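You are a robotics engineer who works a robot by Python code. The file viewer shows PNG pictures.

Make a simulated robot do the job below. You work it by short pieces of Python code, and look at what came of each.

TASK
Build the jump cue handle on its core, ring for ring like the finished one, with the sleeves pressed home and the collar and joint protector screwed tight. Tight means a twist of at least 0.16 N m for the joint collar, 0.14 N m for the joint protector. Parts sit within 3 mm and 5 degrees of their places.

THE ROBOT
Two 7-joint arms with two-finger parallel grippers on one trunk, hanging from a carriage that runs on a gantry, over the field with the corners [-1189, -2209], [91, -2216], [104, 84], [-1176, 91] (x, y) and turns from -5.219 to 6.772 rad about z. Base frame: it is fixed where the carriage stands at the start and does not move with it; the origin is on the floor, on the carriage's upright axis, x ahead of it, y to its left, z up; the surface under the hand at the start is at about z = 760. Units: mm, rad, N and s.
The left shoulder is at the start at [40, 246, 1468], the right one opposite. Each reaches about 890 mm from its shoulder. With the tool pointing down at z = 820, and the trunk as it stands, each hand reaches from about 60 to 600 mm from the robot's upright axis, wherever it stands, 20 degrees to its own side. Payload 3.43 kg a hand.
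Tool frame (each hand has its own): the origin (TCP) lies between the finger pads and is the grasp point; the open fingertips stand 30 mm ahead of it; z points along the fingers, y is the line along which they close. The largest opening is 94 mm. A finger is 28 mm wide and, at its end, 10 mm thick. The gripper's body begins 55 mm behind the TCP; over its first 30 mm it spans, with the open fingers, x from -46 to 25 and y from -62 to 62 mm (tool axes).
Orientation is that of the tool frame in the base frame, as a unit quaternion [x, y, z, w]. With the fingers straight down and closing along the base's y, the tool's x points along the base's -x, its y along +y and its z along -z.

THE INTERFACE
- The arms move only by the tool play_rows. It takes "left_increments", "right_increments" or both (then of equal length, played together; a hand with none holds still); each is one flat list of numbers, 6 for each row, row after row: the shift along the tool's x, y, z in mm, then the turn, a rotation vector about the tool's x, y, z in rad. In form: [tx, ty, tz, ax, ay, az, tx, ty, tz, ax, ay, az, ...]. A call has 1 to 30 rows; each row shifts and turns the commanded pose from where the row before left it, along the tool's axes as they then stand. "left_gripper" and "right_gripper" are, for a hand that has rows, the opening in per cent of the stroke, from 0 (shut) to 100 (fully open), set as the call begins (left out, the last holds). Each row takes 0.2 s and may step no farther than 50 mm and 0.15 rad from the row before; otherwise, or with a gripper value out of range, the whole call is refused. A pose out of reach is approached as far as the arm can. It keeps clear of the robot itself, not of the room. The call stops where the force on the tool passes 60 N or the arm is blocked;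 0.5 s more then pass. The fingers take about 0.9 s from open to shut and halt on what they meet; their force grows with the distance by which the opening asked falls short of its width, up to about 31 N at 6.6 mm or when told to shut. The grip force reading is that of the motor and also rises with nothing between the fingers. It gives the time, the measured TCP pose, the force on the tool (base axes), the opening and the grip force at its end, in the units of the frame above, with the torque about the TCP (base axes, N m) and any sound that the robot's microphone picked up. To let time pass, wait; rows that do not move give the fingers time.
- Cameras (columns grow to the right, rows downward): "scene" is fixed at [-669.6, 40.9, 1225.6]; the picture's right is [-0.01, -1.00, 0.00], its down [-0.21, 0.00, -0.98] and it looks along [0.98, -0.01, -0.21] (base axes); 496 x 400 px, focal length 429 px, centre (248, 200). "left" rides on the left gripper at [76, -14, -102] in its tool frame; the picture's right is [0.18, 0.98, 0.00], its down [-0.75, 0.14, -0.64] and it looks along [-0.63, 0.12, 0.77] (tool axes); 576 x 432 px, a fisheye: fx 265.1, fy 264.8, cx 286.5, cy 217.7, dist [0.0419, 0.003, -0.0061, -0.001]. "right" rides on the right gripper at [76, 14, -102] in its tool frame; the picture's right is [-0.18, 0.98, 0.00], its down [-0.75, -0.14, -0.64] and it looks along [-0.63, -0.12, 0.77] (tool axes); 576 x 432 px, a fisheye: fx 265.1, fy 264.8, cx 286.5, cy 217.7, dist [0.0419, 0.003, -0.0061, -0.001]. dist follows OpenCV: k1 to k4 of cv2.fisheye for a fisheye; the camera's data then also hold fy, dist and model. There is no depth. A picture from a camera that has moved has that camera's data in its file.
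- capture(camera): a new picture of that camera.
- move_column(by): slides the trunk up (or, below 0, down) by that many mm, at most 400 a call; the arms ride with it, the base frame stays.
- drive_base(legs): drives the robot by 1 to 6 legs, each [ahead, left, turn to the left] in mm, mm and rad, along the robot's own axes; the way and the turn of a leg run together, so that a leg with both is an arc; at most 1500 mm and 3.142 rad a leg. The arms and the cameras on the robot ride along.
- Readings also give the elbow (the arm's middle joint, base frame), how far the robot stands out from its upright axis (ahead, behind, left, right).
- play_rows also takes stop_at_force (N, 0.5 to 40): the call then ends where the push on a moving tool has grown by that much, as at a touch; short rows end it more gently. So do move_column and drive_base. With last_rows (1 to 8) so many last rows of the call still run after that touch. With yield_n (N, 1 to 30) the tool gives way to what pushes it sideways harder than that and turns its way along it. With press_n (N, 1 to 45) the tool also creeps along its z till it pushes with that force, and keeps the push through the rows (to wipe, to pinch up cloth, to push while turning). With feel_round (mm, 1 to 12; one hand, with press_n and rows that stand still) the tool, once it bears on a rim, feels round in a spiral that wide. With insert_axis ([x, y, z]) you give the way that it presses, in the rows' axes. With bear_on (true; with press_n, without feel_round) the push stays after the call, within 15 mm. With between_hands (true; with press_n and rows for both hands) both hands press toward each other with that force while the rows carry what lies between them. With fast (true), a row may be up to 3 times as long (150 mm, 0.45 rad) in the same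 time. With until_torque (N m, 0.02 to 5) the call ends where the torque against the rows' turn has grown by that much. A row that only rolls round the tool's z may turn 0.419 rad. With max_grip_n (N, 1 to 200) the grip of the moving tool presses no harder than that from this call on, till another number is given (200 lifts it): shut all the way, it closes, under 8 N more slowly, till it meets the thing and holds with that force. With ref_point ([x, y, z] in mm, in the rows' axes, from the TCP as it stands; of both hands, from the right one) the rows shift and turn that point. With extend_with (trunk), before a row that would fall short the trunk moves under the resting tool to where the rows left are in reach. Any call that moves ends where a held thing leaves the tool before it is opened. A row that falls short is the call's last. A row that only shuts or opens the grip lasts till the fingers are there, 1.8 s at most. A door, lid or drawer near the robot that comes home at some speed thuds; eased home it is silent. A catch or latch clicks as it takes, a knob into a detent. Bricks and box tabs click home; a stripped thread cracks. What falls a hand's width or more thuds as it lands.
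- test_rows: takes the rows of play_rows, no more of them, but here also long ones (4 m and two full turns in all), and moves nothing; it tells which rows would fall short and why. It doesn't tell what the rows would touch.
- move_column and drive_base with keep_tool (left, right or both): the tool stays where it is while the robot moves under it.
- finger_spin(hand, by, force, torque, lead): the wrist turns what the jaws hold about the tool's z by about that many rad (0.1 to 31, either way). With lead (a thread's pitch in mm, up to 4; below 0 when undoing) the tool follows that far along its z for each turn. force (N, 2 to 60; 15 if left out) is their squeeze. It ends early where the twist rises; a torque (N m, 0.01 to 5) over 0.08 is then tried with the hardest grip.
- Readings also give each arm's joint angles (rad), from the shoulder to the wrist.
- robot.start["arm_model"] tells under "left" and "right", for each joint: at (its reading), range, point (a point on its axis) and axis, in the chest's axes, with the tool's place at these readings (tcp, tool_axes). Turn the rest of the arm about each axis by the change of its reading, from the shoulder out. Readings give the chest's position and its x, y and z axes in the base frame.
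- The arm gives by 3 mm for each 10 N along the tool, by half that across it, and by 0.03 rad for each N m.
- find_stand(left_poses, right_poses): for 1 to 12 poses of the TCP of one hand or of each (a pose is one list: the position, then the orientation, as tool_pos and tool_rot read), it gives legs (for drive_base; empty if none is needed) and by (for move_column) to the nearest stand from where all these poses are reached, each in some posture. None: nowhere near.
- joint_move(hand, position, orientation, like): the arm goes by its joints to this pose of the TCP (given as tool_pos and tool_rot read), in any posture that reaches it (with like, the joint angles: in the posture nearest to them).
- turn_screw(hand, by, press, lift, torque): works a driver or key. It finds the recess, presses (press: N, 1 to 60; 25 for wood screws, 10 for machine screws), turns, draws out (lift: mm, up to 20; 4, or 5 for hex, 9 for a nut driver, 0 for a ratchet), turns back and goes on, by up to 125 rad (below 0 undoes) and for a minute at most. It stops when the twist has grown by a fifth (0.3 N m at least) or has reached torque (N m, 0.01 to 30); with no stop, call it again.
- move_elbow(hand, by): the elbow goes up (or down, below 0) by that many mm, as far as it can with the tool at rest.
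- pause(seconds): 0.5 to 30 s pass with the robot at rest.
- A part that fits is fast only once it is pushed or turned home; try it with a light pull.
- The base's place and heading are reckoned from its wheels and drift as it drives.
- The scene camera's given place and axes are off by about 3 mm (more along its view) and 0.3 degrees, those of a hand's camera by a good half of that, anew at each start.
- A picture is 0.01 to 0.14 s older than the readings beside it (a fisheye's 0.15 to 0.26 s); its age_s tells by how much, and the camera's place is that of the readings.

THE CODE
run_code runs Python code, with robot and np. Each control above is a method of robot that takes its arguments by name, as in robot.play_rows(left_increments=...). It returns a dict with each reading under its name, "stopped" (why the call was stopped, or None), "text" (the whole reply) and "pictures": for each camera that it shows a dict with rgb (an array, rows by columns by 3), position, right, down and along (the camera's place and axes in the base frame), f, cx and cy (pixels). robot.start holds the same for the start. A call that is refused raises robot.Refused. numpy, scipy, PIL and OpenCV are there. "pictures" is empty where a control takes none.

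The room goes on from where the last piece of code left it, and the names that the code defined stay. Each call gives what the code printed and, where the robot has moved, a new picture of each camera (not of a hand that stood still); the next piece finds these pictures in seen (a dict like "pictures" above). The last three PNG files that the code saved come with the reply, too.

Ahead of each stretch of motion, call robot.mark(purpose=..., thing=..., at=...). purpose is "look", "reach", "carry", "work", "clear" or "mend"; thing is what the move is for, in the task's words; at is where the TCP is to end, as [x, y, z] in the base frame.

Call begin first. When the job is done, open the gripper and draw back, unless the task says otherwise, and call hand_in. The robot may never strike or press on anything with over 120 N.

Request:
begin()

```text
The code runs in /workdir/runs/start0.
time: 0.0
left_tool_pos: [506.7, 312.9, 985.6]
left_tool_rot: [0.0, 1.0, 0.0, 0.0]
left_force: [-0.5, 0.6, -0.3]
left_torque: [0.0, 0.01, -0.02]
left_finger_gap: 94.0
left_grasp_force: 0.1
left_joint angles: [0.236, 0.03, 0.154, 1.501, -0.045, -1.738, -0.11]
left_elbow: [148.9, 262.2, 1145.0]
right_tool_pos: [479.4, -517.4, 984.5]
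right_tool_rot: [0.0, 1.0, 0.0, 0.0]
right_force: [0.4, -0.5, -1.1]
right_torque: [0.01, -0.01, 0.0]
right_finger_gap: 93.8
right_grasp_force: 0.0
right_joint angles: [0.326, 0.199, 0.49, 1.306, 0.129, -1.686, -0.653]
right_elbow: [173.7, -326.5, 1162.1]
trunk travel left (down, up): [-781.0, 0.0]
robot x, y, heading: [2.3, 2.0, -0.001]
stands out: [552.0, 94.0, 375.0, 580.0]
chest position: [0.6, -0.8, 1467.7]
chest axes: [[1.0, 0.0, 0.0], [0.0, 1.0, 0.0], [0.0, 0.0, 1.0]]
at 0 s; pictures: scene, right, left
```

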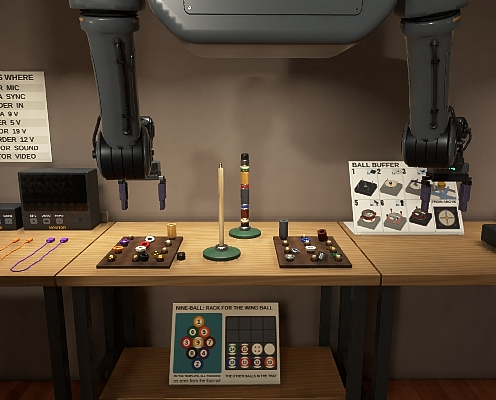

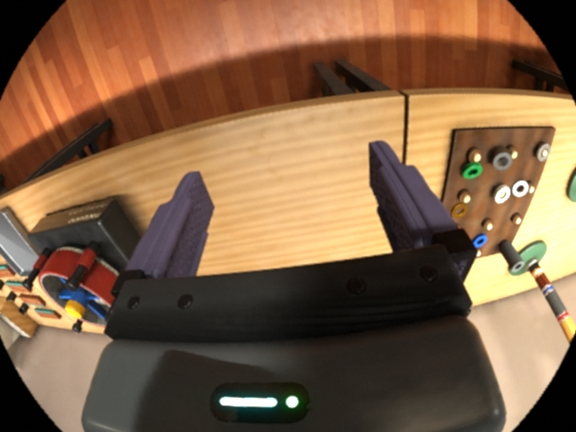

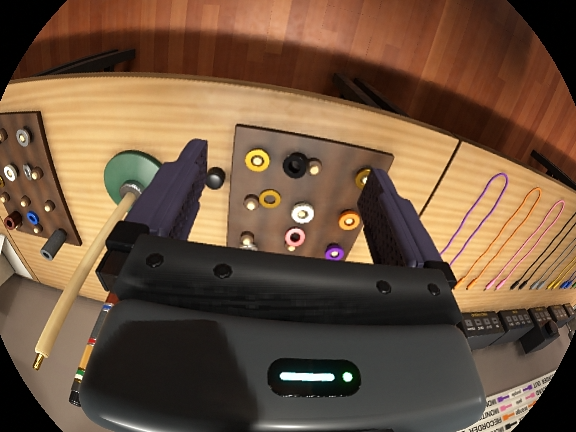

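```python
from PIL import Image
import cv2, json
print(robot.start.keys())
print(robot.start['arm_model'])
P=robot.start['pictures']
for k,v in P.items():
    print(k,{a:(b if a!='rgb' else b.shape) for a,b in v.items()})
def crop(img,x0,y0,x1,y1,s,name,interp=Image.LANCZOS):
    im=Image.fromarray(img).crop((x0,y0,x1,y1)).resize(((x1-x0)*s,(y1-y0)*s),interp); im.save(name)
crop(P['scene']['rgb'],85,140,365,290,5,'a.png')
crop(P['left']['rgb'],0,80,400,432,3,'b.png')
crop(P['right']['rgb'],400,80,576,380,4,'c.png')
```

```text
dict_keys(['stopped', 'text', 'time', 'left_tool_pos', 'left_tool_rot', 'left_force', 'left_torque', 'left_finger_gap', 'left_grasp_force', 'left_joint angles', 'left_elbow', 'right_tool_pos', 'right_tool_rot', 'right_force', 'right_torque', 'right_finger_gap', 'right_grasp_force', 'right_joint angles', 'right_elbow', 'trunk travel left (down, up)', 'robot x, y, heading', 'stands out', 'chest position', 'chest axes', 'pictures', 'arm_model'])
{'left': {'at': [0.2351, 0.02897, 0.15307, 1.50186, -0.04608, -1.7387, -0.11013], 'range': [[-1.15192, 2.96706], [-0.40143, 2.56563], [-2.56563, 2.56563], [0.03491, 2.51327], [-1.46608, 1.46608], [-2.00713, 2.00713], [-3.00197, 3.00197]], 'point': [[40.0, 173.2, 0.0], [40.0, 246.2, 0.0], [63.7, 249.1, -98.8], [148.9, 260.8, -322.0], [429.7, 305.0, -305.6], [506.3, 313.4, -292.5], [506.3, 313.4, -347.5]], 'axis': [[0.0, -1.0, 0.0], [0.9725, 0.0, 0.233], [-0.2329, -0.029, 0.9721], [0.155, -0.9879, 0.0077], [-0.1661, -0.0184, 0.9859], [0.1101, -0.9939, 0.0], [-0.0001, 0.0, 1.0]], 'slides': [False, False, False, False, False, False, False], 'tcp': [506.4, 313.4, -482.5], 'tool_axes': [[-1.0, -0.0001, -0.0001], [-0.0001, 1.0, 0.0], [0.0001, 0.0, -1.0]]}, 'right': {'at': [0.32638, 0.19949, 0.48974, 1.30533, 0.12898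, -1.68669, -0.65363], 'range': [[-1.15192, 2.96706], [-0.40143, 2.56563], [-2.56563, 2.56563], [0.03491, 2.51327], [-1.46608, 1.46608], [-2.00713, 2.00713], [-3.00197, 3.00197]], 'point': [[40.0, -173.2, 0.0], [40.0, -246.2, 0.0], [71.9, -266.3, -94.3], [171.7, -327.7, -302.9], [418.0, -470.6, -301.5], [479.6, -517.8, -292.5], [479.7, -517.8, -347.5]], 'axis': [[0.0, -1.0, 0.0], [-0.9472, 0.0, -0.3206], [0.3142, -0.1982, -0.9284], [-0.5016, -0.865, 0.0149], [0.0918, -0.0703, -0.9933], [-0.6081, -0.7939, 0.0], [0.0001, -0.0001, -1.0]], 'slides': [False, False, False, False, False, False, False], 'tcp': [479.7, -517.8, -482.5], 'tool_axes': [[-1.0, 0.0001, -0.0001], [0.0001, 1.0, -0.0001], [0.0001, -0.0001, -1.0]]}}
scene {'position': array([-669.6,   40.9, 1225.6]), 'right': array([-0.0113, -0.9999,  0.    ]), 'down': array([-0.2059,  0.0023, -0.9786]), 'along': array([ 0.9785, -0.011 , -0.206 ]), 'f': 428.9, 'cx': 248.0, 'cy': 200.0, 'age_s': 0.109, 'rgb': (400, 496, 3)}
right {'position': array([ 403.1, -504.8, 1088.1]), 'right': array([1.835e-01, 9.830e-01, 2.000e-04]), 'down': array([ 0.7532, -0.1408,  0.6425]), 'along': array([ 0.6316, -0.1178, -0.7663]), 'f': 265.1, 'cx': 286.5, 'cy': 217.7, 'fy': 264.8, 'dist': array([ 0.0419,  0.003 , -0.0061, -0.001 ]), 'model': 'fisheye', 'age_s': 0.16, 'rgb': (432, 576, 3)}
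left {'position': array([ 431.7,  298.9, 1088. ]), 'right': array([-0.1844,  0.9829, -0.0022]), 'down': array([0.7529, 0.1427, 0.6424]), 'along': array([ 0.6317,  0.1169, -0.7663]), 'f': 265.1, 'cx': 286.5, 'cy': 217.7, 'fy': 264.8, 'dist': array([ 0.0419,  0.003 , -0.0061, -0.001 ]), 'model': 'fisheye', 'age_s': 0.207, 'rgb': (432, 576, 3)}
at 0 s; pictures: a.png, b.png, c.png
```

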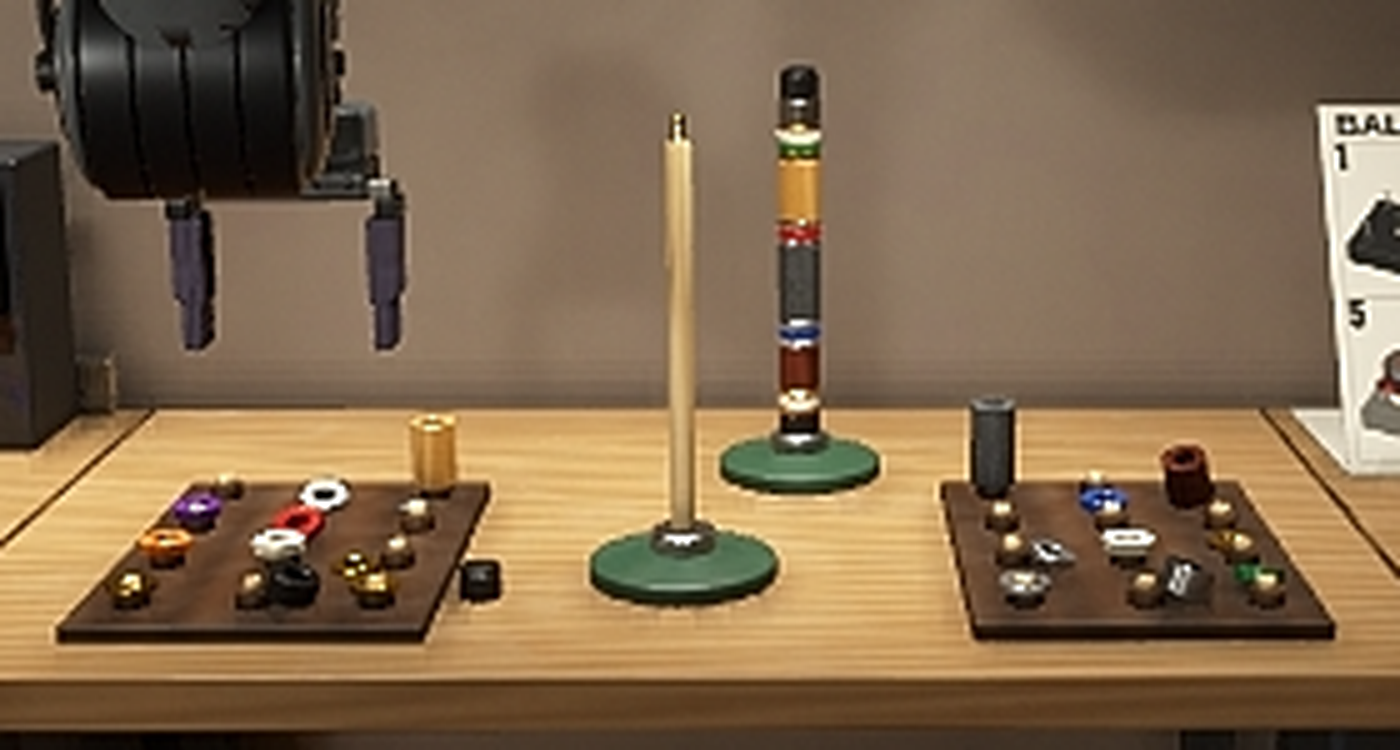

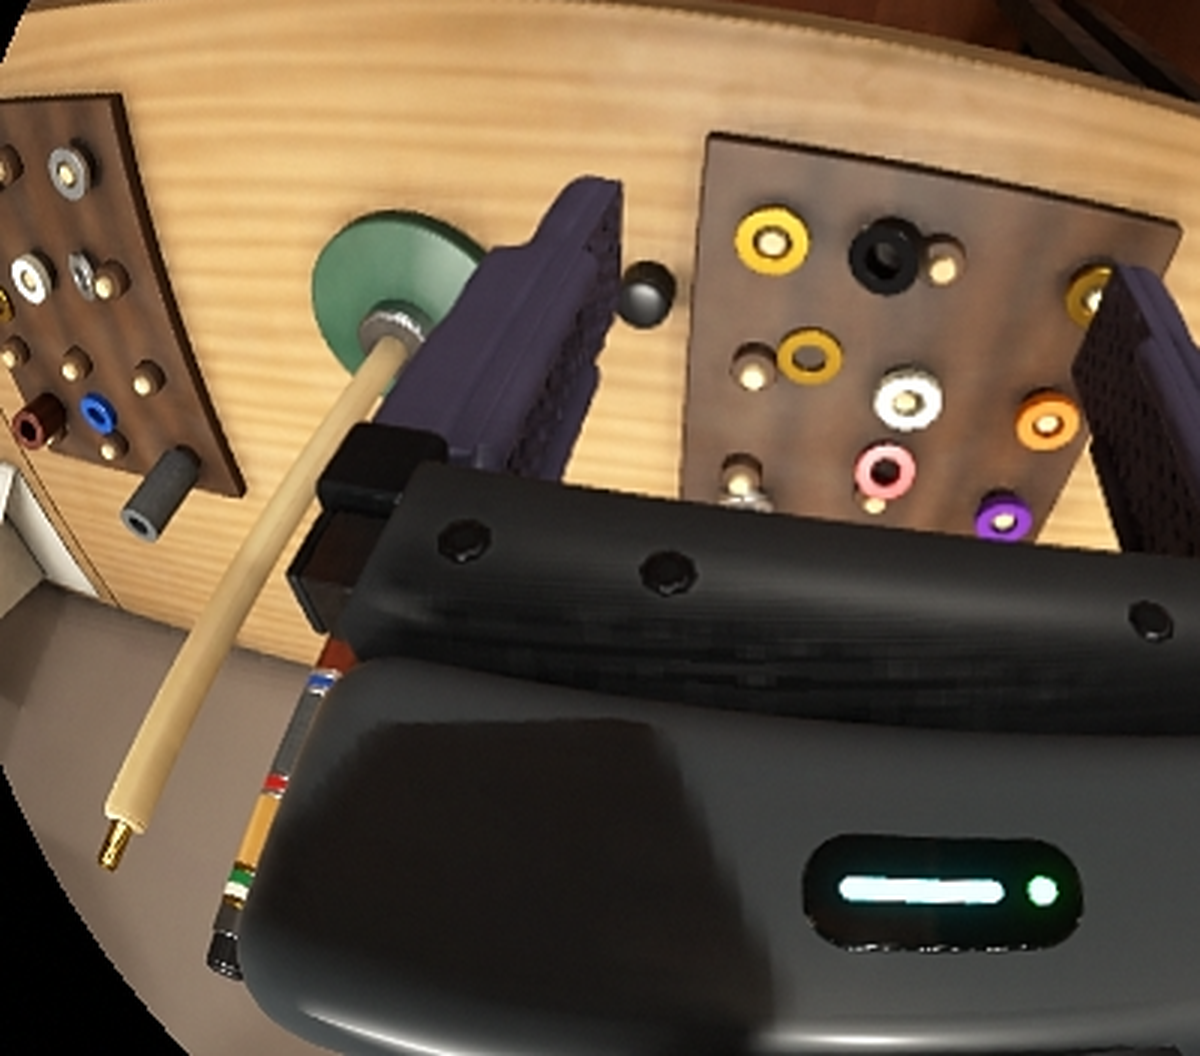

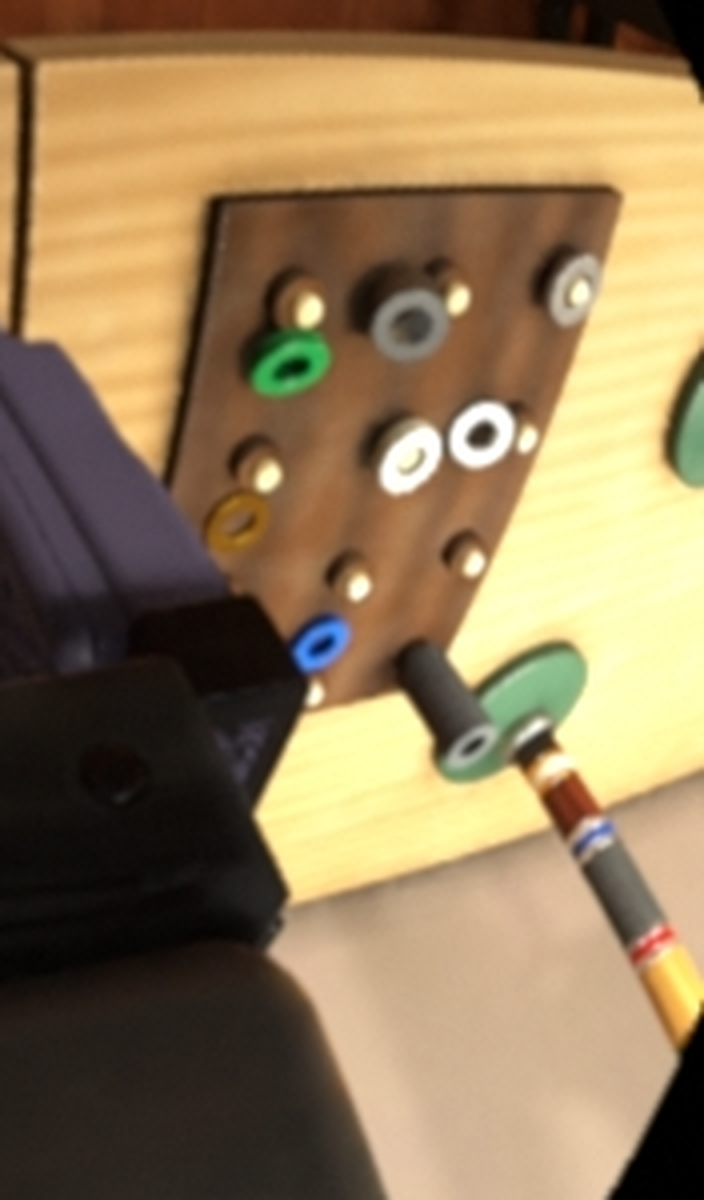

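```python
from scipy.spatial.transform import Rotation as Rot
def ray(c,u,v):
    if c.get('model')=='fisheye':
        x=(u-c['cx'])/c['f']; y=(v-c['cy'])/c['fy']
        td=np.hypot(x,y); k=c['dist']; t=td
        for i in range(12):
            fn=t*(1+k[0]*t**2+k[1]*t**4+k[2]*t**6+k[3]*t**8)-td
            d=1+3*k[0]*t**2+5*k[1]*t**4+7*k[2]*t**6+9*k[3]*t**8
            t-=fn/d
        s=np.sin(t)/td if td>1e-9 else 1
        d=x*s*c['right']+y*s*c['down']+np.cos(t)*c['along']
    else:
        d=(u-c['cx'])/c['f']*c['right']+(v-c['cy'])/c['f']*c['down']+c['along']
    return d/np.linalg.norm(d)
def proj(c,p):
    p=np.asarray(p,float)
    q=p-c['position']; x=q@c['right']; y=q@c['down']; z=q@c['along']
    if c.get('model')=='fisheye':
        r=np.hypot(x,y); t=np.arctan2(r,z); k=c['dist']
        td=t*(1+k[0]*t**2+k[1]*t**4+k[2]*t**6+k[3]*t**8)
        r=np.maximum(r,1e-9)
        return np.stack([c['cx']+c['f']*td*x/r,c['cy']+c['fy']*td*y/r],-1)
    return np.stack([c['cx']+c['f']*x/z,c['cy']+c['f']*y/z],-1)
def onz(c,u,v,z):
    d=ray(c,u,v); return c['position']+d*(z-c['position'][2])/d[2]
def tri(obs):
    A=np.zeros((3,3));b=np.zeros(3)
    for c,u,v in obs:
        d=ray(c,u,v); M=np.eye(3)-np.outer(d,d); A+=M; b+=M@c['position']
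    p=np.linalg.solve(A,b)
    return p,[np.round(proj(c,p)-[u,v],1) for c,u,v in obs]
def virt(c,target,fov_mm,size,up=(0,0,1),interp=cv2.INTER_CUBIC):
    """virtual pinhole looking at target"""
    a=np.asarray(target,float)-c['position']; D=np.linalg.norm(a); a/=D
    r=np.cross(a,up); r/=np.linalg.norm(r); dn=np.cross(a,r)
    W,H=size; f=max(W,H)*D/fov_mm
    uu,vv=np.meshgrid(np.arange(W),np.arange(H))
    pts=c['position']+((uu-W/2)[...,None]/f*r+(vv-H/2)[...,None]/f*dn+a)*100
    m=proj(c,pts).astype(np.float32)
    img=cv2.remap(c['rgb'],m[...,0],m[...,1],interp)
    return dict(position=c['position'],right=r,down=dn,along=a,f=f,cx=W/2,cy=H/2,rgb=img)
def ortho(c,x0,x1,y0,y1,z,s,interp=cv2.INTER_CUBIC):
    """top view on plane z: up=+x, left=+y"""
    xs=np.arange(x1,x0,-1/s); ys=np.arange(y1,y0,-1/s)
    Y,X=np.meshgrid(ys,xs)
    m=proj(c,np.stack([X,Y,np.full_like(X,z)],-1)).astype(np.float32)
    return cv2.remap(c['rgb'],m[...,0],m[...,1],interp)
def save(img,name): Image.fromarray(img).save(name)
S=P['scene'];L=P['left'];R_=P['right']
# pixel centres
def sc(u,v): return (85+u/5-0.5,140+v/5-0.5)
def lc(u,v): return (u/3-0.5,80+v/3-0.5)
def rc(u,v): return (400+u/4-0.5,80+v/4-0.5)
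print('core pin top',tri([(S,*sc(678,115)),(L,*lc(108,865))]))
print('core shoulder',tri([(S,*sc(678,140)),(L,*lc(123,822))]))
print('model top',tri([(S,*sc(799,68)),(L,*lc(225,970))]))
print('model blue',tri([(S,*sc(799,333)),(L,*lc(321,682)),(R_,*rc(595,835))]))
print('model red',tri([(S,*sc(799,233)),(L,*lc(276,783)),(R_,*rc(655,945))]))
print('protector',tri([(S,*sc(481,570)),(L,*lc(646,298))]))
print('tray corner',tri([(S,*sc(423,628)),(L,*lc(708,133))]),tri([(S,*sc(58,628)),(L,*lc(1180,226))]))
print('r tray corner',tri([(S,*sc(975,626)),(L,*lc(120,95)),(R_,*rc(620,195))]),tri([(S,*sc(1335,622)),(R_,*rc(215,200))]))
print('grey sleeve top',tri([(S,*sc(992,402)),(L,*lc(138,524)),(R_,*rc(472,746))]))
crop(S['rgb'],225,145,265,245,12,'a.png',Image.BICUBIC)
```

```text
core pin top (array([ 668.72686316,  113.15174349, 1063.18729406]), [array([-0. ,  0.3]), array([-0.3,  0.8])])
core shoulder (array([ 667.22983574,  113.31524693, 1047.91869342]), [array([-0. ,  0.2]), array([-0.2,  0.5])])
model top (array([ 897.6390336 ,   36.66239201, 1069.35118845]), [array([0. , 0.4]), array([-0.1,  0.7])])
model blue (array([905.62844449,  30.34269163, 870.64305352]), [array([1.8, 0. ]), array([2.2, 1.4]), array([ 1. , -1.2])])
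model red (array([905.7973749 ,  29.41673257, 948.18091585]), [array([ 2. , -0.3]), array([2.6, 2.1]), array([ 1. , -2.1])])
protector (array([634.38043318, 237.90147979, 778.73408205]), [array([ 0.8, -0.3]), array([ 2. , -0.6])])
tray corner (array([553.24724794, 260.16667064, 770.19846998]), [array([ 1.3, -0.4]), array([ 3.2, -0.6])]) (array([556.67119323, 478.4379668 , 766.61349065]), [array([1.8, 0.6]), array([3.8, 0.9])])
r tray corner (array([555.79258312, -68.68715403, 767.2442041 ]), [array([0.2, 0.2]), array([0.1, 0.4]), array([ 0.4, -0.1])]) (array([ 555.68560565, -289.29365118,  765.94141208]), [array([1.1, 1.2]), array([2.6, 1.8])])
grey sleeve top (array([ 817.20042688, -105.69684538,  839.61958263]), [array([ 1.3, -0. ]), array([1.5, 0.8]), array([ 1.2, -0.7])])
at 0 s; pictures: a.png
```

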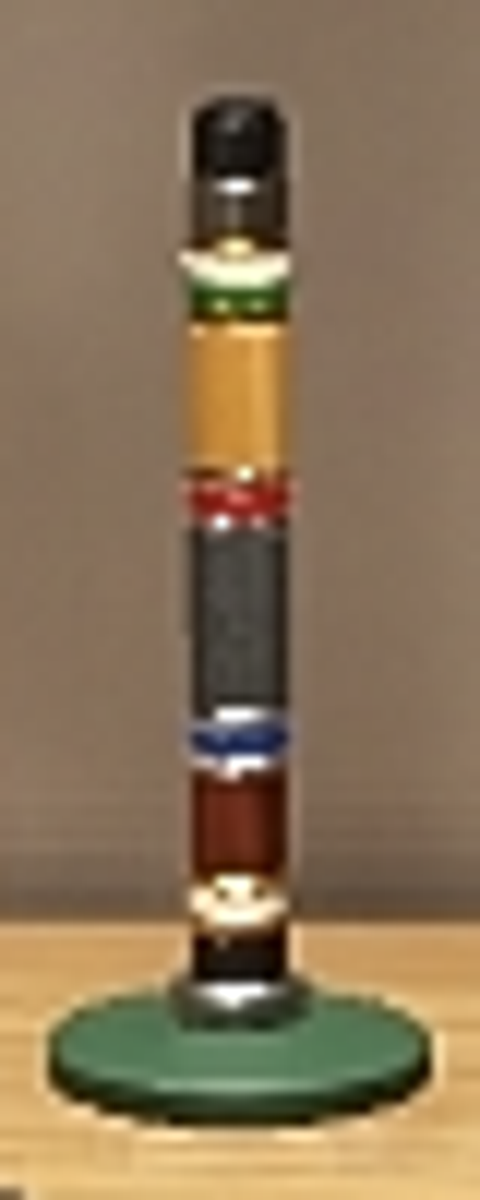

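```python
a=ortho(L,540,860,200,500,780,3); b=ortho(R_,540,860,-310,-50,780,3); c_=ortho(L,540,860,-310,-50,780,3)
save(np.hstack([a,b]),'a.png'); save(c_,'b.png')
crop(S['rgb'],90,215,200,272,12,'c.png',Image.BICUBIC)
AM=robot.start['arm_model']
def fk(hand,q,full=False):
    m=AM[hand]; Rm=np.eye(3); t=np.zeros(3); pts=[]; axs=[]
    for i in range(7):
        p=np.array(m['point'][i]); a=np.array(m['axis'][i]); a=a/np.linalg.norm(a)
        pts.append(Rm@p+t); axs.append(Rm@a)
        Ri=Rot.from_rotvec(a*(q[i]-m['at'][i])).as_matrix()
        t=Rm@(p-Ri@p)+t; Rm=Rm@Ri
    tcp=Rm@np.array(m['tcp'])+t; T=Rm@np.array(m['tool_axes']).T
    return (tcp,T,np.array(pts),np.array(axs)) if full else (tcp,T)
print(fk('left',np.zeros(7),True))
D=[0,1,0,0]
for name,lp,rp in [('L',[[820,290,810]+D,[590,450,810]+D,[668,113,1120]+D,[590,290,810]+D],None),('R',None,[[820,-100,850]+D,[820,-260,815]+D,[668,113,1120]+D,[590,-260,810]+D])]:
    kw={}
    if lp: kw['left_poses']=lp
    if rp: kw['right_poses']=rp
    print(name,robot.find_stand(**kw))
print(robot.find_stand(left_poses=[[820,290,810]+D,[590,450,810]+D,[668,113,1120]+D,[590,290,810]+D],right_poses=[[820,-100,850]+D,[820,-260,815]+D,[668,113,1120]+D,[590,-260,810]+D]))
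```

```text
(array([  40.09188589,  246.18811331, -889.9593117 ]), array([[-1.00000001e+00,  6.55844588e-05,  3.81623591e-05],
       [ 6.55888235e-05,  9.99999996e-01,  1.14364263e-04],
       [-3.81548584e-05,  1.14376765e-04, -9.99999998e-01]]), array([[  40.        ,  173.2       ,    0.        ],
       [  40.        ,  246.2       ,    0.        ],
       [  40.03354496,  246.15576171, -101.64416814],
       [  71.27248158,  246.22812156, -338.79031212],
       [  39.97041412,  246.24089398, -621.79458843],
       [  40.00360163,  246.16579302, -699.95930719],
       [  40.00023398,  246.17268845, -754.95930665]]), array([[ 0.00000000e+00, -1.00000000e+00,  0.00000000e+00],
       [ 9.99999998e-01,  0.00000000e+00,  5.60345900e-05],
       [-5.19848068e-05, -3.31696471e-05,  9.99999998e-01],
       [ 5.34827010e-05, -9.99999999e-01,  1.60152487e-06],
       [ 9.99999998e-01,  3.01921156e-05, -5.48347145e-05],
       [ 3.03352492e-05, -9.99999992e-01, -1.25373329e-04],
       [-3.81623589e-05, -1.14364262e-04,  9.99999993e-01]]))
L {'stopped': None, 'text': 'legs: [[100.4, 83.6, 0.0], [0.0, 0.0, -0.524]]\nby: -400.0', 'legs': [[100.4, 83.6, 0.0], [0.0, 0.0, -0.524]], 'by': -400.0, 'pictures': {}}
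R {'stopped': None, 'text': 'legs: [[99.9, 1.5, 0.0], [0.0, 0.0, 0.524]]\nby: -400.0', 'legs': [[99.9, 1.5, 0.0], [0.0, 0.0, 0.524]], 'by': -400.0, 'pictures': {}}
{'stopped': None, 'text': 'legs: None\nby: None', 'legs': None, 'by': None, 'pictures': {}}
at 0 s; pictures: scene, a.png, b.png, c.png
```

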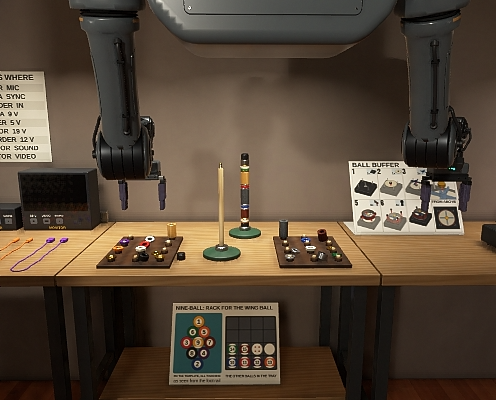

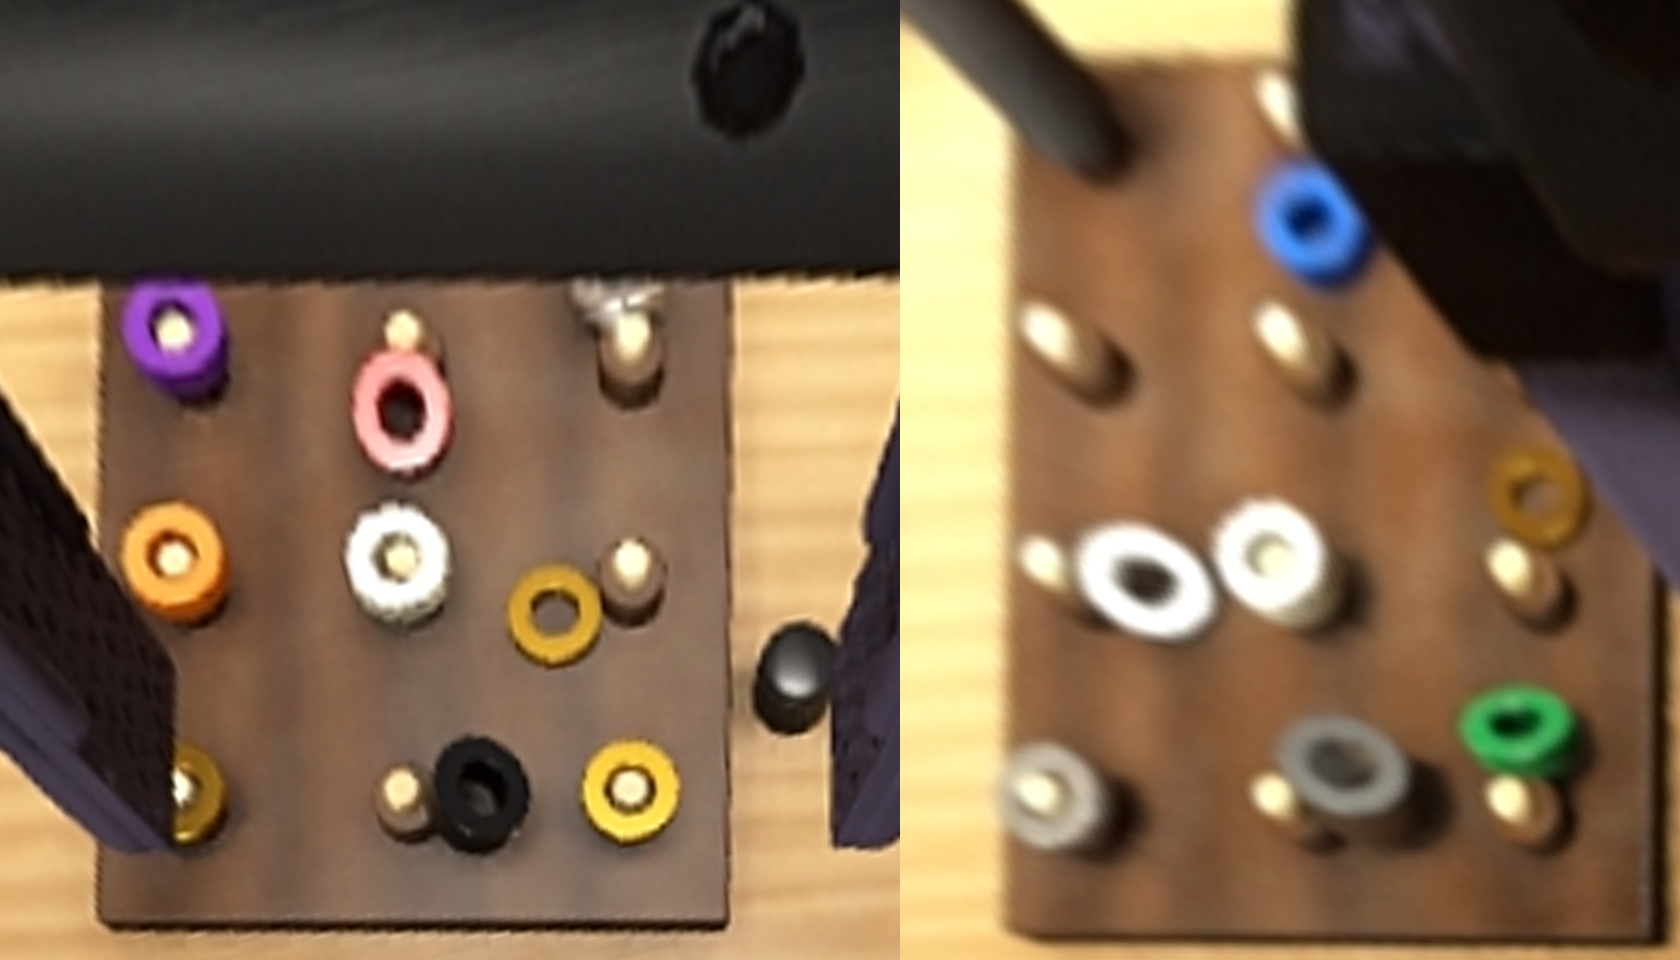

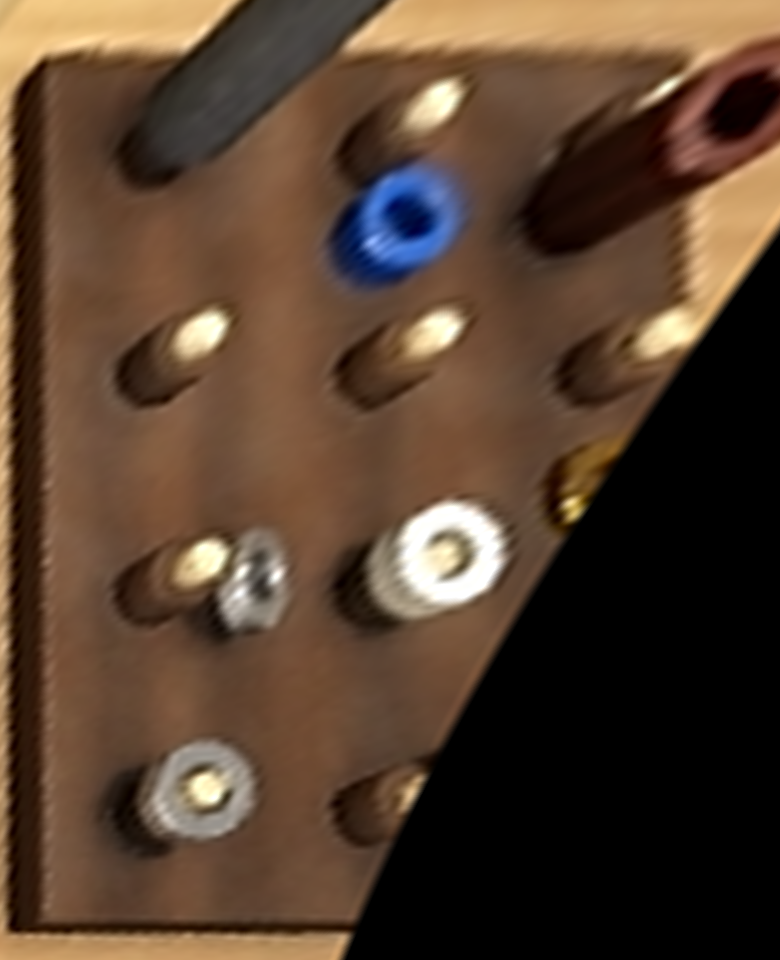

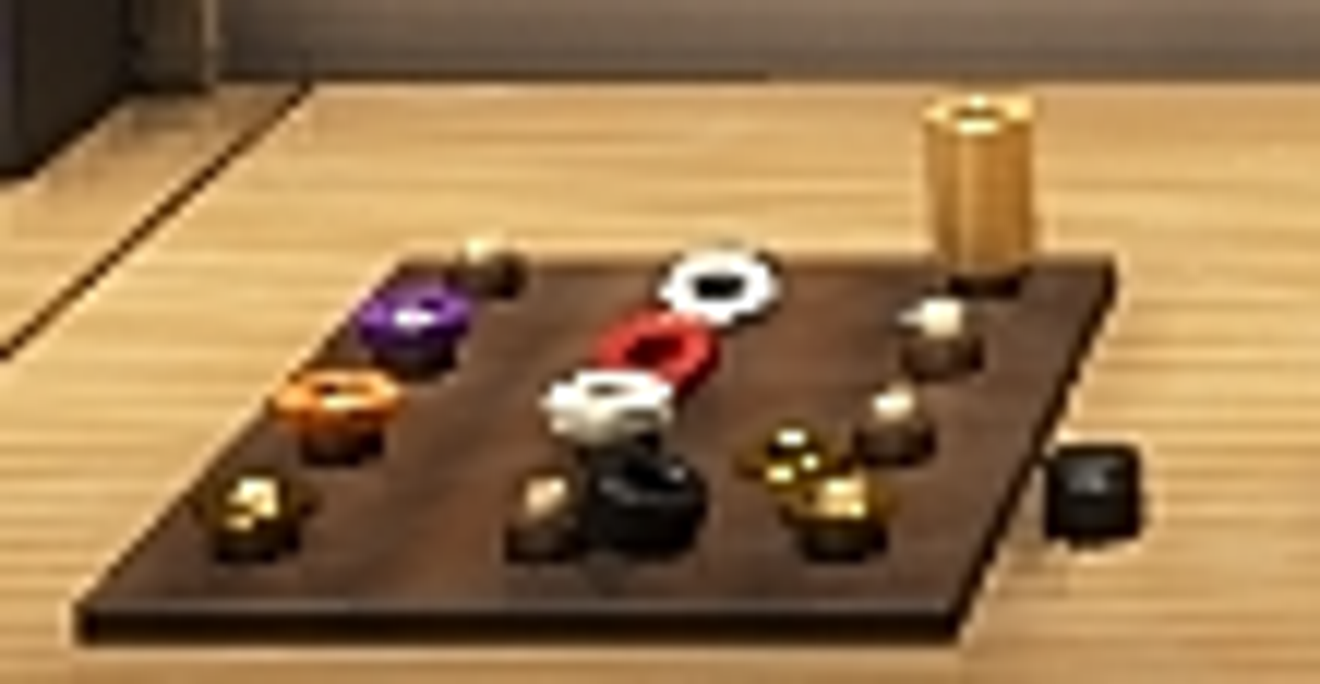

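```python
from scipy.optimize import least_squares
R0=Rot.from_quat([0,1,0,0])
def ori(yaw=0,tilt=0,side=0):
    """deg. yaw about base z; tilt>0 fingers point forward (camera underneath); side: about forward axis"""
    return Rot.from_euler('z',yaw,degrees=True)*Rot.from_euler('x',side,degrees=True)*Rot.from_euler('y',-tilt,degrees=True)*R0
def ik(hand,p,r,chest,heading=0,n=12,seed=0,q0=None):
    Rh=Rot.from_euler('z',heading)
    pl=Rh.inv().apply(np.array(p)-chest); Rl=(Rh.inv()*r).as_matrix()
    rg=np.array(AM[hand]['range']); mid=rg.mean(1); hw=(rg[:,1]-rg[:,0])/2
    rs=np.random.RandomState(seed); best=None
    def f(q):
        t,T=fk(hand,q)
        return np.r_[(t-pl),200*Rot.from_matrix(T@Rl.T).as_rotvec(),0.5*((q-mid)/hw)**4]
    for i in range(n):
        s=(np.array(AM[hand]['at']) if q0 is None else np.array(q0)) if i==0 else mid+hw*rs.uniform(-.7,.7,7)
        o=least_squares(f,np.clip(s,rg[:,0]+1e-3,rg[:,1]-1e-3),bounds=(rg[:,0],rg[:,1]),max_nfev=60)
        if best is None or o.cost<best.cost: best=o
    q=best.x; e=np.linalg.norm(best.fun[:6]); mg=np.minimum(q-rg[:,0],rg[:,1]-q)
    return q,e,mg.min(),mg.argmin()
def tcp_for(pt,r,d=22): return np.array(pt,float)-r.apply([0,0,d])
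tests=[('left','core0',[668,113,1075],ori(0,0)),('left','core0y',[668,113,1075],ori(-20,0)),('left','core20',[668,113,1075],ori(-20,20)),('left','core45',[668,113,1075],ori(-20,45)),('left','press',[668,113,805],ori(-20,45)),
('left','maple0',[820,290,825],ori(0,0)),('left','maple20',[820,290,825],ori(0,20)),('left','far',[805,367,780],ori(0,20)),('left','row3',[760,295,772],ori(0,0)),('left','row1',[595,445,783],ori(0,0)),
('right','core0',[668,113,1075],ori(25,0)),('right','grey',[820,-105,830],ori(0,20)),('right','dred',[805,-255,800],ori(0,15)),('right','green',[615,-260,780],ori(0,-25))]
for dz in [-200,-280,-350]:
    print(dz)
    for h,nm,pt,r in tests:
        q,e,mg,j=ik(h,tcp_for(pt,r),r,np.array([100,84,1468+dz]),n=3)
        print('  ',h,nm,'err %.1f margin %.2f j%d'%(e,mg,j+1),np.round(q,2))
```

```text
-200
   left core0 err 0.0 margin 0.23 j5 [ 2.04  0.02 -2.11  1.22 -1.24  0.62  2.74]
   left core0y err 0.0 margin 0.26 j5 [ 2.06  0.02 -2.14  1.23 -1.2   0.64  2.42]
   left core20 err 0.0 margin 0.27 j5 [ 1.95  0.3  -1.84  1.62 -1.2   0.06  2.57]
   left core45 err 0.0 margin 0.33 j6 [ 0.5   0.01 -0.62  2.01  0.66 -1.67 -0.31]
   left press err 0.0 margin 0.75 j2 [ 0.36  0.35 -0.85  1.63 -0.12 -0.93  0.74]
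   left maple0 err 12.3 margin 0.14 j4 [ 1.15 -0.05 -0.02  0.18  0.   -1.29  0.06]
   left maple20 err 0.0 margin 0.51 j2 [ 0.8   0.11 -0.24  0.83 -0.57 -1.19  0.71]
   left far err 0.0 margin 0.65 j2 [ 0.78  0.25 -0.29  0.75 -0.67 -1.01  0.77]
   left row3 err 0.0 margin 0.43 j2 [ 0.87  0.03 -0.09  0.55 -0.49 -1.39  0.51]
   left row1 err 0.0 margin 0.24 j5 [ 1.16  0.88 -1.56  1.39 -1.22 -0.2   2.05]
   right core0 err 0.0 margin 0.25 j2 [ 2.04 -0.15 -2.17  1.07 -1.2   0.72  2.35]
   right grey err 0.0 margin 0.49 j2 [ 0.81  0.09 -0.26  0.83 -0.57 -1.21  0.74]
   right dred err 0.0 margin 0.58 j4 [ 0.87  0.26 -0.13  0.61 -0.69 -1.11  0.59]
   right green err 0.0 margin 0.00 j6 [ 0.57  0.13  0.06  1.    0.05 -2.01 -0.19]
-280
   left core0 err 98.1 margin 0.00 j6 [ 0.84 -0.3  -0.26  1.5  -0.   -2.01  0.39]
   left core0y err 98.1 margin 0.00 j6 [ 0.84 -0.3  -0.26  1.51 -0.   -2.01  0.04]
   left core20 err 0.0 margin 0.31 j5 [ 2.18  0.27 -1.94  1.6  -1.15  0.29  2.6 ]
   left core45 err 0.0 margin 0.32 j7 [ 1.99  0.49 -1.73  1.96 -1.12 -0.36  2.68]
   left press err 0.0 margin 0.71 j4 [ 0.42  0.36 -0.75  1.8  -0.41 -1.1   0.96]
   left maple0 err 0.0 margin 0.36 j4 [ 1.15 -0.04 -0.02  0.4  -0.17 -1.54  0.21]
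   left maple20 err 0.0 margin 0.48 j2 [ 0.83  0.07 -0.09  0.98 -0.75 -1.41  0.8 ]
   left far err 0.0 margin 0.60 j5 [ 0.77  0.22 -0.09  0.95 -0.87 -1.26  0.84]
   left row3 err 0.0 margin 0.35 j6 [ 0.85 -0.    0.08  0.78 -0.75 -1.66  0.7 ]
   left row1 err 0.0 margin 0.22 j5 [ 1.5   0.93 -1.83  1.57 -1.25 -0.04  2.2 ]
   right core0 err 0.0 margin 0.19 j2 [ 2.22 -0.21 -2.28  1.02 -1.18  0.97  2.33]
   right grey err 0.0 margin 0.45 j2 [ 0.83  0.05 -0.11  0.99 -0.72 -1.43  0.78]
   right dred err 0.0 margin 0.57 j5 [ 0.87  0.24  0.05  0.81 -0.9  -1.36  0.71]
   right green err 34.9 margin 0.00 j4 [ 1.14  0.32 -2.57  0.03  1.47  2.01 -1.96]
-350
   left core0 err 107.9 margin 0.00 j2 [-1.07  2.57  1.51  1.69 -1.28  0.38  2.82]
   left core0y err 0.0 margin 0.19 j3 [ 2.37 -0.14 -2.38  1.08 -1.19  1.11  2.31]
   left core20 err 0.0 margin 0.30 j5 [ 2.32  0.23 -1.98  1.51 -1.17  0.46  2.56]
   left core45 err 0.0 margin 0.30 j7 [ 2.17  0.47 -1.75  1.91 -1.13 -0.17  2.7 ]
   left press err 0.0 margin 0.62 j5 [ 0.44  0.23 -0.53  1.88 -0.84 -1.26  1.15]
   left maple0 err 0.0 margin 0.33 j6 [ 1.23 -0.01  0.06  0.43 -0.58 -1.68  0.56]
   left maple20 err 0.0 margin 0.41 j6 [ 0.9   0.01  0.06  1.04 -0.91 -1.6   0.86]
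   left far err 0.0 margin 0.48 j6 [ 0.8   0.11  0.14  1.09 -0.9  -1.52  0.73]
   left row3 err 0.0 margin 0.15 j5 [ 1.59  0.15 -2.02  0.61 -1.32  0.38  2.07]
   left row1 err 0.0 margin 0.21 j5 [ 1.81  0.93 -2.08  1.68 -1.25  0.11  2.3 ]
   right core0 err 0.0 margin 0.11 j2 [ 2.36 -0.3  -2.46  0.95 -1.07  1.24  2.35]
   right grey err 0.0 margin 0.37 j2 [ 0.88 -0.03  0.03  1.09 -0.73 -1.63  0.72]
   right dred err 0.0 margin 0.38 j6 [ 0.9   0.14  0.26  0.95 -0.91 -1.62  0.62]
   right green err 56.2 margin 0.00 j5 [ 1.36  0.41 -2.57  0.32  1.47  2.01 -1.89]
at 0 s; pictures: none, as the robot has not moved
```

```python
def avgcap(cam,n=6):
    ims=[]
    for i in range(n):
        r=robot.capture(camera=cam); c=r['pictures'][cam]; ims.append(c['rgb'].astype(np.float32))
    c=dict(c); c['rgb']=np.clip(np.mean(ims,0),0,255).astype(np.uint8); return c
def side(c,xy,z0,z1,hw,s,interp=cv2.INTER_CUBIC,ticks=True):
    """image on the vertical plane through xy that faces the camera"""
    d=np.array(xy,float)-c['position'][:2]; d/=np.linalg.norm(d); rt=np.array([d[1],-d[0],0])
    zs=np.arange(z1,z0,-1/s); ws=np.arange(-hw,hw,1/s); Wm,Z=np.meshgrid(ws,zs)
    pts=np.array([xy[0],xy[1],0])+Wm[...,None]*rt+Z[...,None]*np.array([0,0,1.])
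    m=proj(c,pts).astype(np.float32); im=cv2.remap(c['rgb'],m[...,0],m[...,1],interp)
    if ticks:
        for z in range(int(np.ceil(z0/10)*10),int(z1),10):
            v=int((z1-z)*s); cv2.line(im,(0,v),(10,v),(0,255,255),1); cv2.putText(im,str(z),(12,v+4),0,0.4,(0,255,255),1)
    return im
t0=robot.capture(camera='left')['time']
L=avgcap('left');R_=avgcap('right');S=avgcap('scene')
print(t0,robot.capture(camera='left')['time'])
save(np.hstack([side(S,(902,37),750,1085,50,4),side(L,(902,37),750,1085,50,4),side(R_,(905,30),750,1085,50,4),side(L,(668,113),750,1085,50,4)]),'a.png')
```

```text
Traceback (most recent call last):
  File "code5", line 17, in <module>
    t0=robot.capture(camera='left')['time']
       ~~~~~~~~~~~~~~~~~~~~~~~~~~~~^^^^^^^^
KeyError: 'time'
at 0 s; pictures: none, as the robot has not moved
```

```python
print(robot.capture(camera='left')['text'])
L=avgcap('left');R_=avgcap('right');S=avgcap('scene')
save(np.hstack([side(S,(902,37),750,1085,50,4),side(L,(902,37),750,1085,50,4),side(R_,(905,30),750,1085,50,4),side(L,(668,113),750,1085,50,4)]),'a.png')
```

```text
taken
at 0 s; pictures: a.png
```

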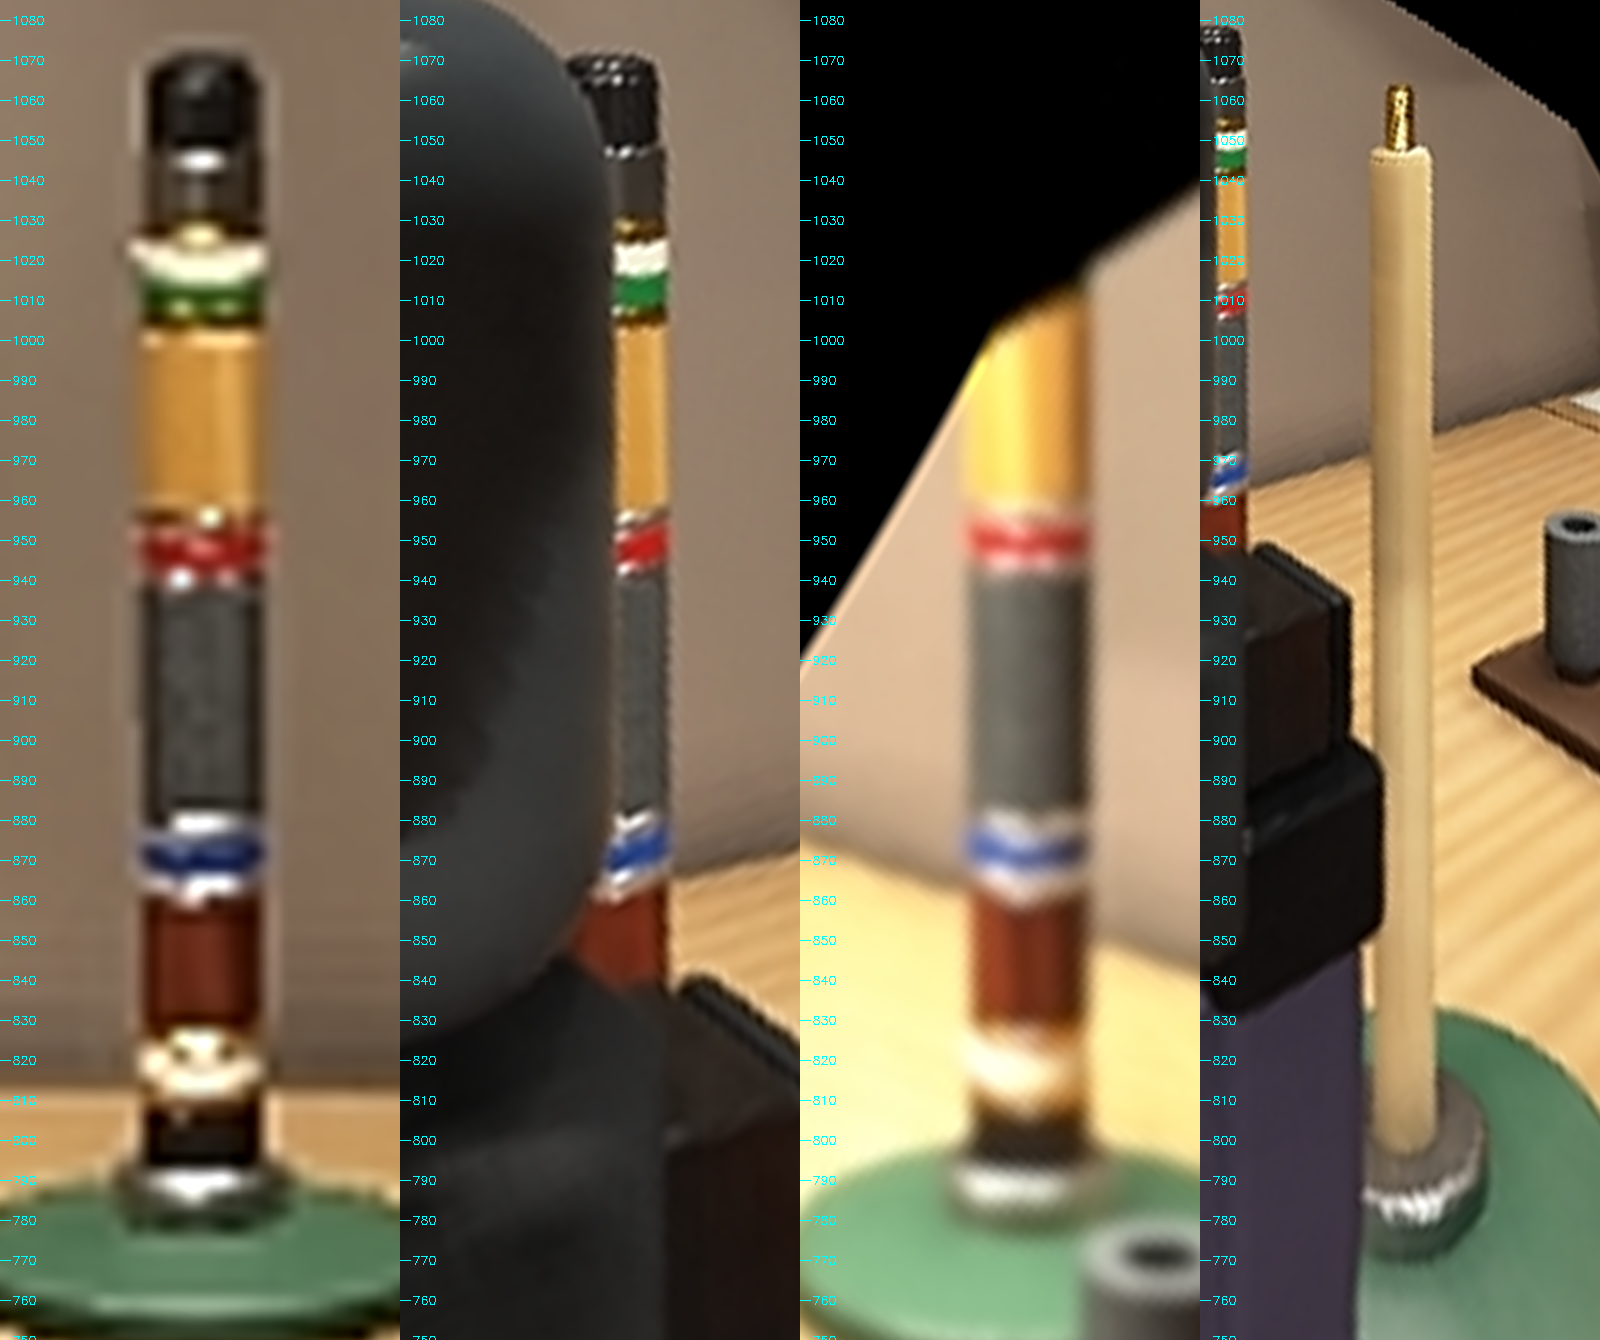

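```python
def rv2m(v): return Rot.from_rotvec(v).as_matrix()
_AM={h:dict(p=np.array(AM[h]['point']),a=np.array(AM[h]['axis'])/np.linalg.norm(AM[h]['axis'],axis=1)[:,None],at=np.array(AM[h]['at']),rg=np.array(AM[h]['range']),tcp=np.array(AM[h]['tcp']),T=np.array(AM[h]['tool_axes']).T) for h in AM}
def fk2(h,q):
    m=_AM[h]; Rs=Rot.from_rotvec(m['a']*(q-m['at'])[:,None]).as_matrix(); Rm=np.eye(3); t=np.zeros(3); Pp=np.zeros((7,3)); A=np.zeros((7,3))
    for i in range(7):
        p=m['p'][i]; Pp[i]=Rm@p+t; A[i]=Rm@m['a'][i]; t=Rm@(p-Rs[i]@p)+t; Rm=Rm@Rs[i]
    return Rm@m['tcp']+t,Rm@m['T'],Pp,A
def dls(h,q,pl,Rl,it=12):
    rg=_AM[h]['rg']; q=q.copy()
    for i in range(it):
        t,T,Pp,A=fk2(h,q)
        e=np.r_[(pl-t)/300,Rot.from_matrix(Rl@T.T).as_rotvec()]
        J=np.vstack([np.cross(A,t-Pp).T/300,A.T])
        Ji=J.T@np.linalg.inv(J@J.T+1e-3*np.eye(6))
        g=np.maximum(0,0.45-(q-rg[:,0]))-np.maximum(0,0.45-(rg[:,1]-q))
        dq=Ji@e+(np.eye(7)-np.linalg.pinv(J)@J)@g*0.5
        dq*=min(1,0.2/max(1e-9,np.abs(dq).max()))
        q=np.clip(q+dq,rg[:,0],rg[:,1])
    t,T,Pp,A=fk2(h,q)
    return q,np.linalg.norm(pl-t)+200*Rot.from_matrix(Rl@T.T).magnitude()
def nat(h,p,r,chest,heading=0,q0=None):
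    Rh=Rot.from_euler('z',heading); pl=Rh.inv().apply(np.array(p)-chest); Rl=Rh.inv()*r
    q=_AM[h]['at'].copy() if q0 is None else q0.copy(); t,T,_,_=fk2(h,q); r0=Rot.from_matrix(T); dv=(Rl*r0.inv()).as_rotvec()
    for s in np.linspace(0.1,1,10):
        q,e=dls(h,q,t+(pl-t)*s,(Rot.from_rotvec(dv*s)*r0).as_matrix(),4)
    q,e=dls(h,q,pl,Rl.as_matrix(),30); rg=_AM[h]['rg']; mg=np.minimum(q-rg[:,0],rg[:,1]-q)
    return q,e,mg.min(),mg.argmin()+1
tests=[('left','core0',[668,113,1085],ori(-20,0)),('left','core20',[668,113,1085],ori(-20,20)),('left','core45',[668,113,1110],ori(-20,45)),('left','press',[668,113,805],ori(-20,45)),
('left','maple45',[820,290,815],ori(0,45)),('left','far',[805,367,780],ori(0,20)),('left','row3',[760,295,772],ori(0,0)),('left','row3t10',[760,295,772],ori(0,10)),('left','row2',[660,315,772],ori(70,0)),('left','row1',[595,445,783],ori(0,0)),
('right','core0',[668,113,1085],ori(25,0)),('right','core20',[668,113,1085],ori(25,20)),('right','core45',[668,113,1125],ori(25,45)),('right','grey',[820,-105,830],ori(0,45)),('right','dred',[805,-255,800],ori(0,35)),('right','blue',[795,-180,778],ori(0,20)),('right','green',[615,-260,780],ori(0,-25)),('right','gold',[695,-265,772],ori(0,0))]
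out={}
for h,nm,pt,r in tests:
    s='%5s %8s'%(h,nm)
    for dz in [-60,-100,-140,-180,-220]:
        q,e,mg,j=nat(h,tcp_for(pt,r),r,np.array([100,84,1468+dz]))
        s+=' | e%4.0f m%.2f j%d'%(e,mg,j)
    print(s)
```

```text
left    core0 | e  17 m0.00 j6 | e  50 m0.00 j6 | e  83 m0.00 j6 | e 114 m0.00 j6 | e 142 m0.00 j6
 left   core20 | e   0 m0.21 j6 | e   0 m0.12 j6 | e   0 m0.03 j6 | e  23 m0.00 j6 | e  55 m0.00 j6
 left   core45 | e   0 m0.39 j2 | e   0 m0.35 j2 | e   0 m0.36 j2 | e   0 m0.31 j6 | e   0 m0.21 j6
 left    press | e   0 m0.44 j2 | e   0 m0.45 j2 | e   0 m0.45 j2 | e   0 m0.45 j2 | e   0 m0.45 j2
 left  maple45 | e   0 m0.41 j2 | e   0 m0.43 j2 | e   0 m0.44 j2 | e   0 m0.45 j2 | e   0 m0.45 j2
 left      far | e  31 m0.04 j4 | e   7 m0.07 j4 | e   0 m0.44 j2 | e   0 m0.44 j2 | e   0 m0.44 j2
 left     row3 | e  51 m0.11 j4 | e  28 m0.07 j4 | e   8 m0.07 j4 | e   0 m0.37 j2 | e   0 m0.37 j2
 left  row3t10 | e  22 m0.21 j4 | e   0 m0.29 j4 | e   0 m0.40 j2 | e   0 m0.39 j2 | e   0 m0.38 j2
 left     row2 | e   0 m0.34 j2 | e   0 m0.34 j2 | e   0 m0.35 j2 | e   0 m0.36 j6 | e   0 m0.24 j6
 left     row1 | e   0 m0.48 j2 | e   0 m0.47 j2 | e   0 m0.38 j6 | e   0 m0.27 j6 | e   0 m0.16 j6
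right    core0 | e   0 m0.01 j6 | e  29 m0.00 j6 | e  60 m0.00 j6 | e  89 m0.00 j6 | e 115 m0.00 j6
right   core20 | e   0 m0.22 j2 | e   0 m0.15 j6 | e   0 m0.06 j6 | e   7 m0.00 j6 | e  36 m0.00 j6
right   core45 | e   0 m0.30 j2 | e   0 m0.28 j2 | e   0 m0.29 j2 | e   0 m0.30 j2 | e   0 m0.21 j6
right     grey | e   0 m0.38 j2 | e   0 m0.42 j2 | e   0 m0.43 j2 | e   0 m0.43 j2 | e   0 m0.43 j2
right     dred | e   0 m0.25 j4 | e   0 m0.42 j2 | e   0 m0.42 j2 | e   0 m0.42 j2 | e   0 m0.41 j2
right     blue | e  23 m0.21 j4 | e   0 m0.25 j4 | e   0 m0.39 j2 | e   0 m0.39 j2 | e   0 m0.39 j2
right    green | e  18 m0.20 j4 | e   0 m0.40 j6 | e   0 m0.20 j6 | e   0 m0.06 j6 | e  23 m0.00 j6
right     gold | e   4 m0.07 j4 | e   0 m0.47 j2 | e   0 m0.47 j2 | e   0 m0.44 j6 | e   0 m0.32 j6
at 0 s; pictures: none, as the robot has not moved
```

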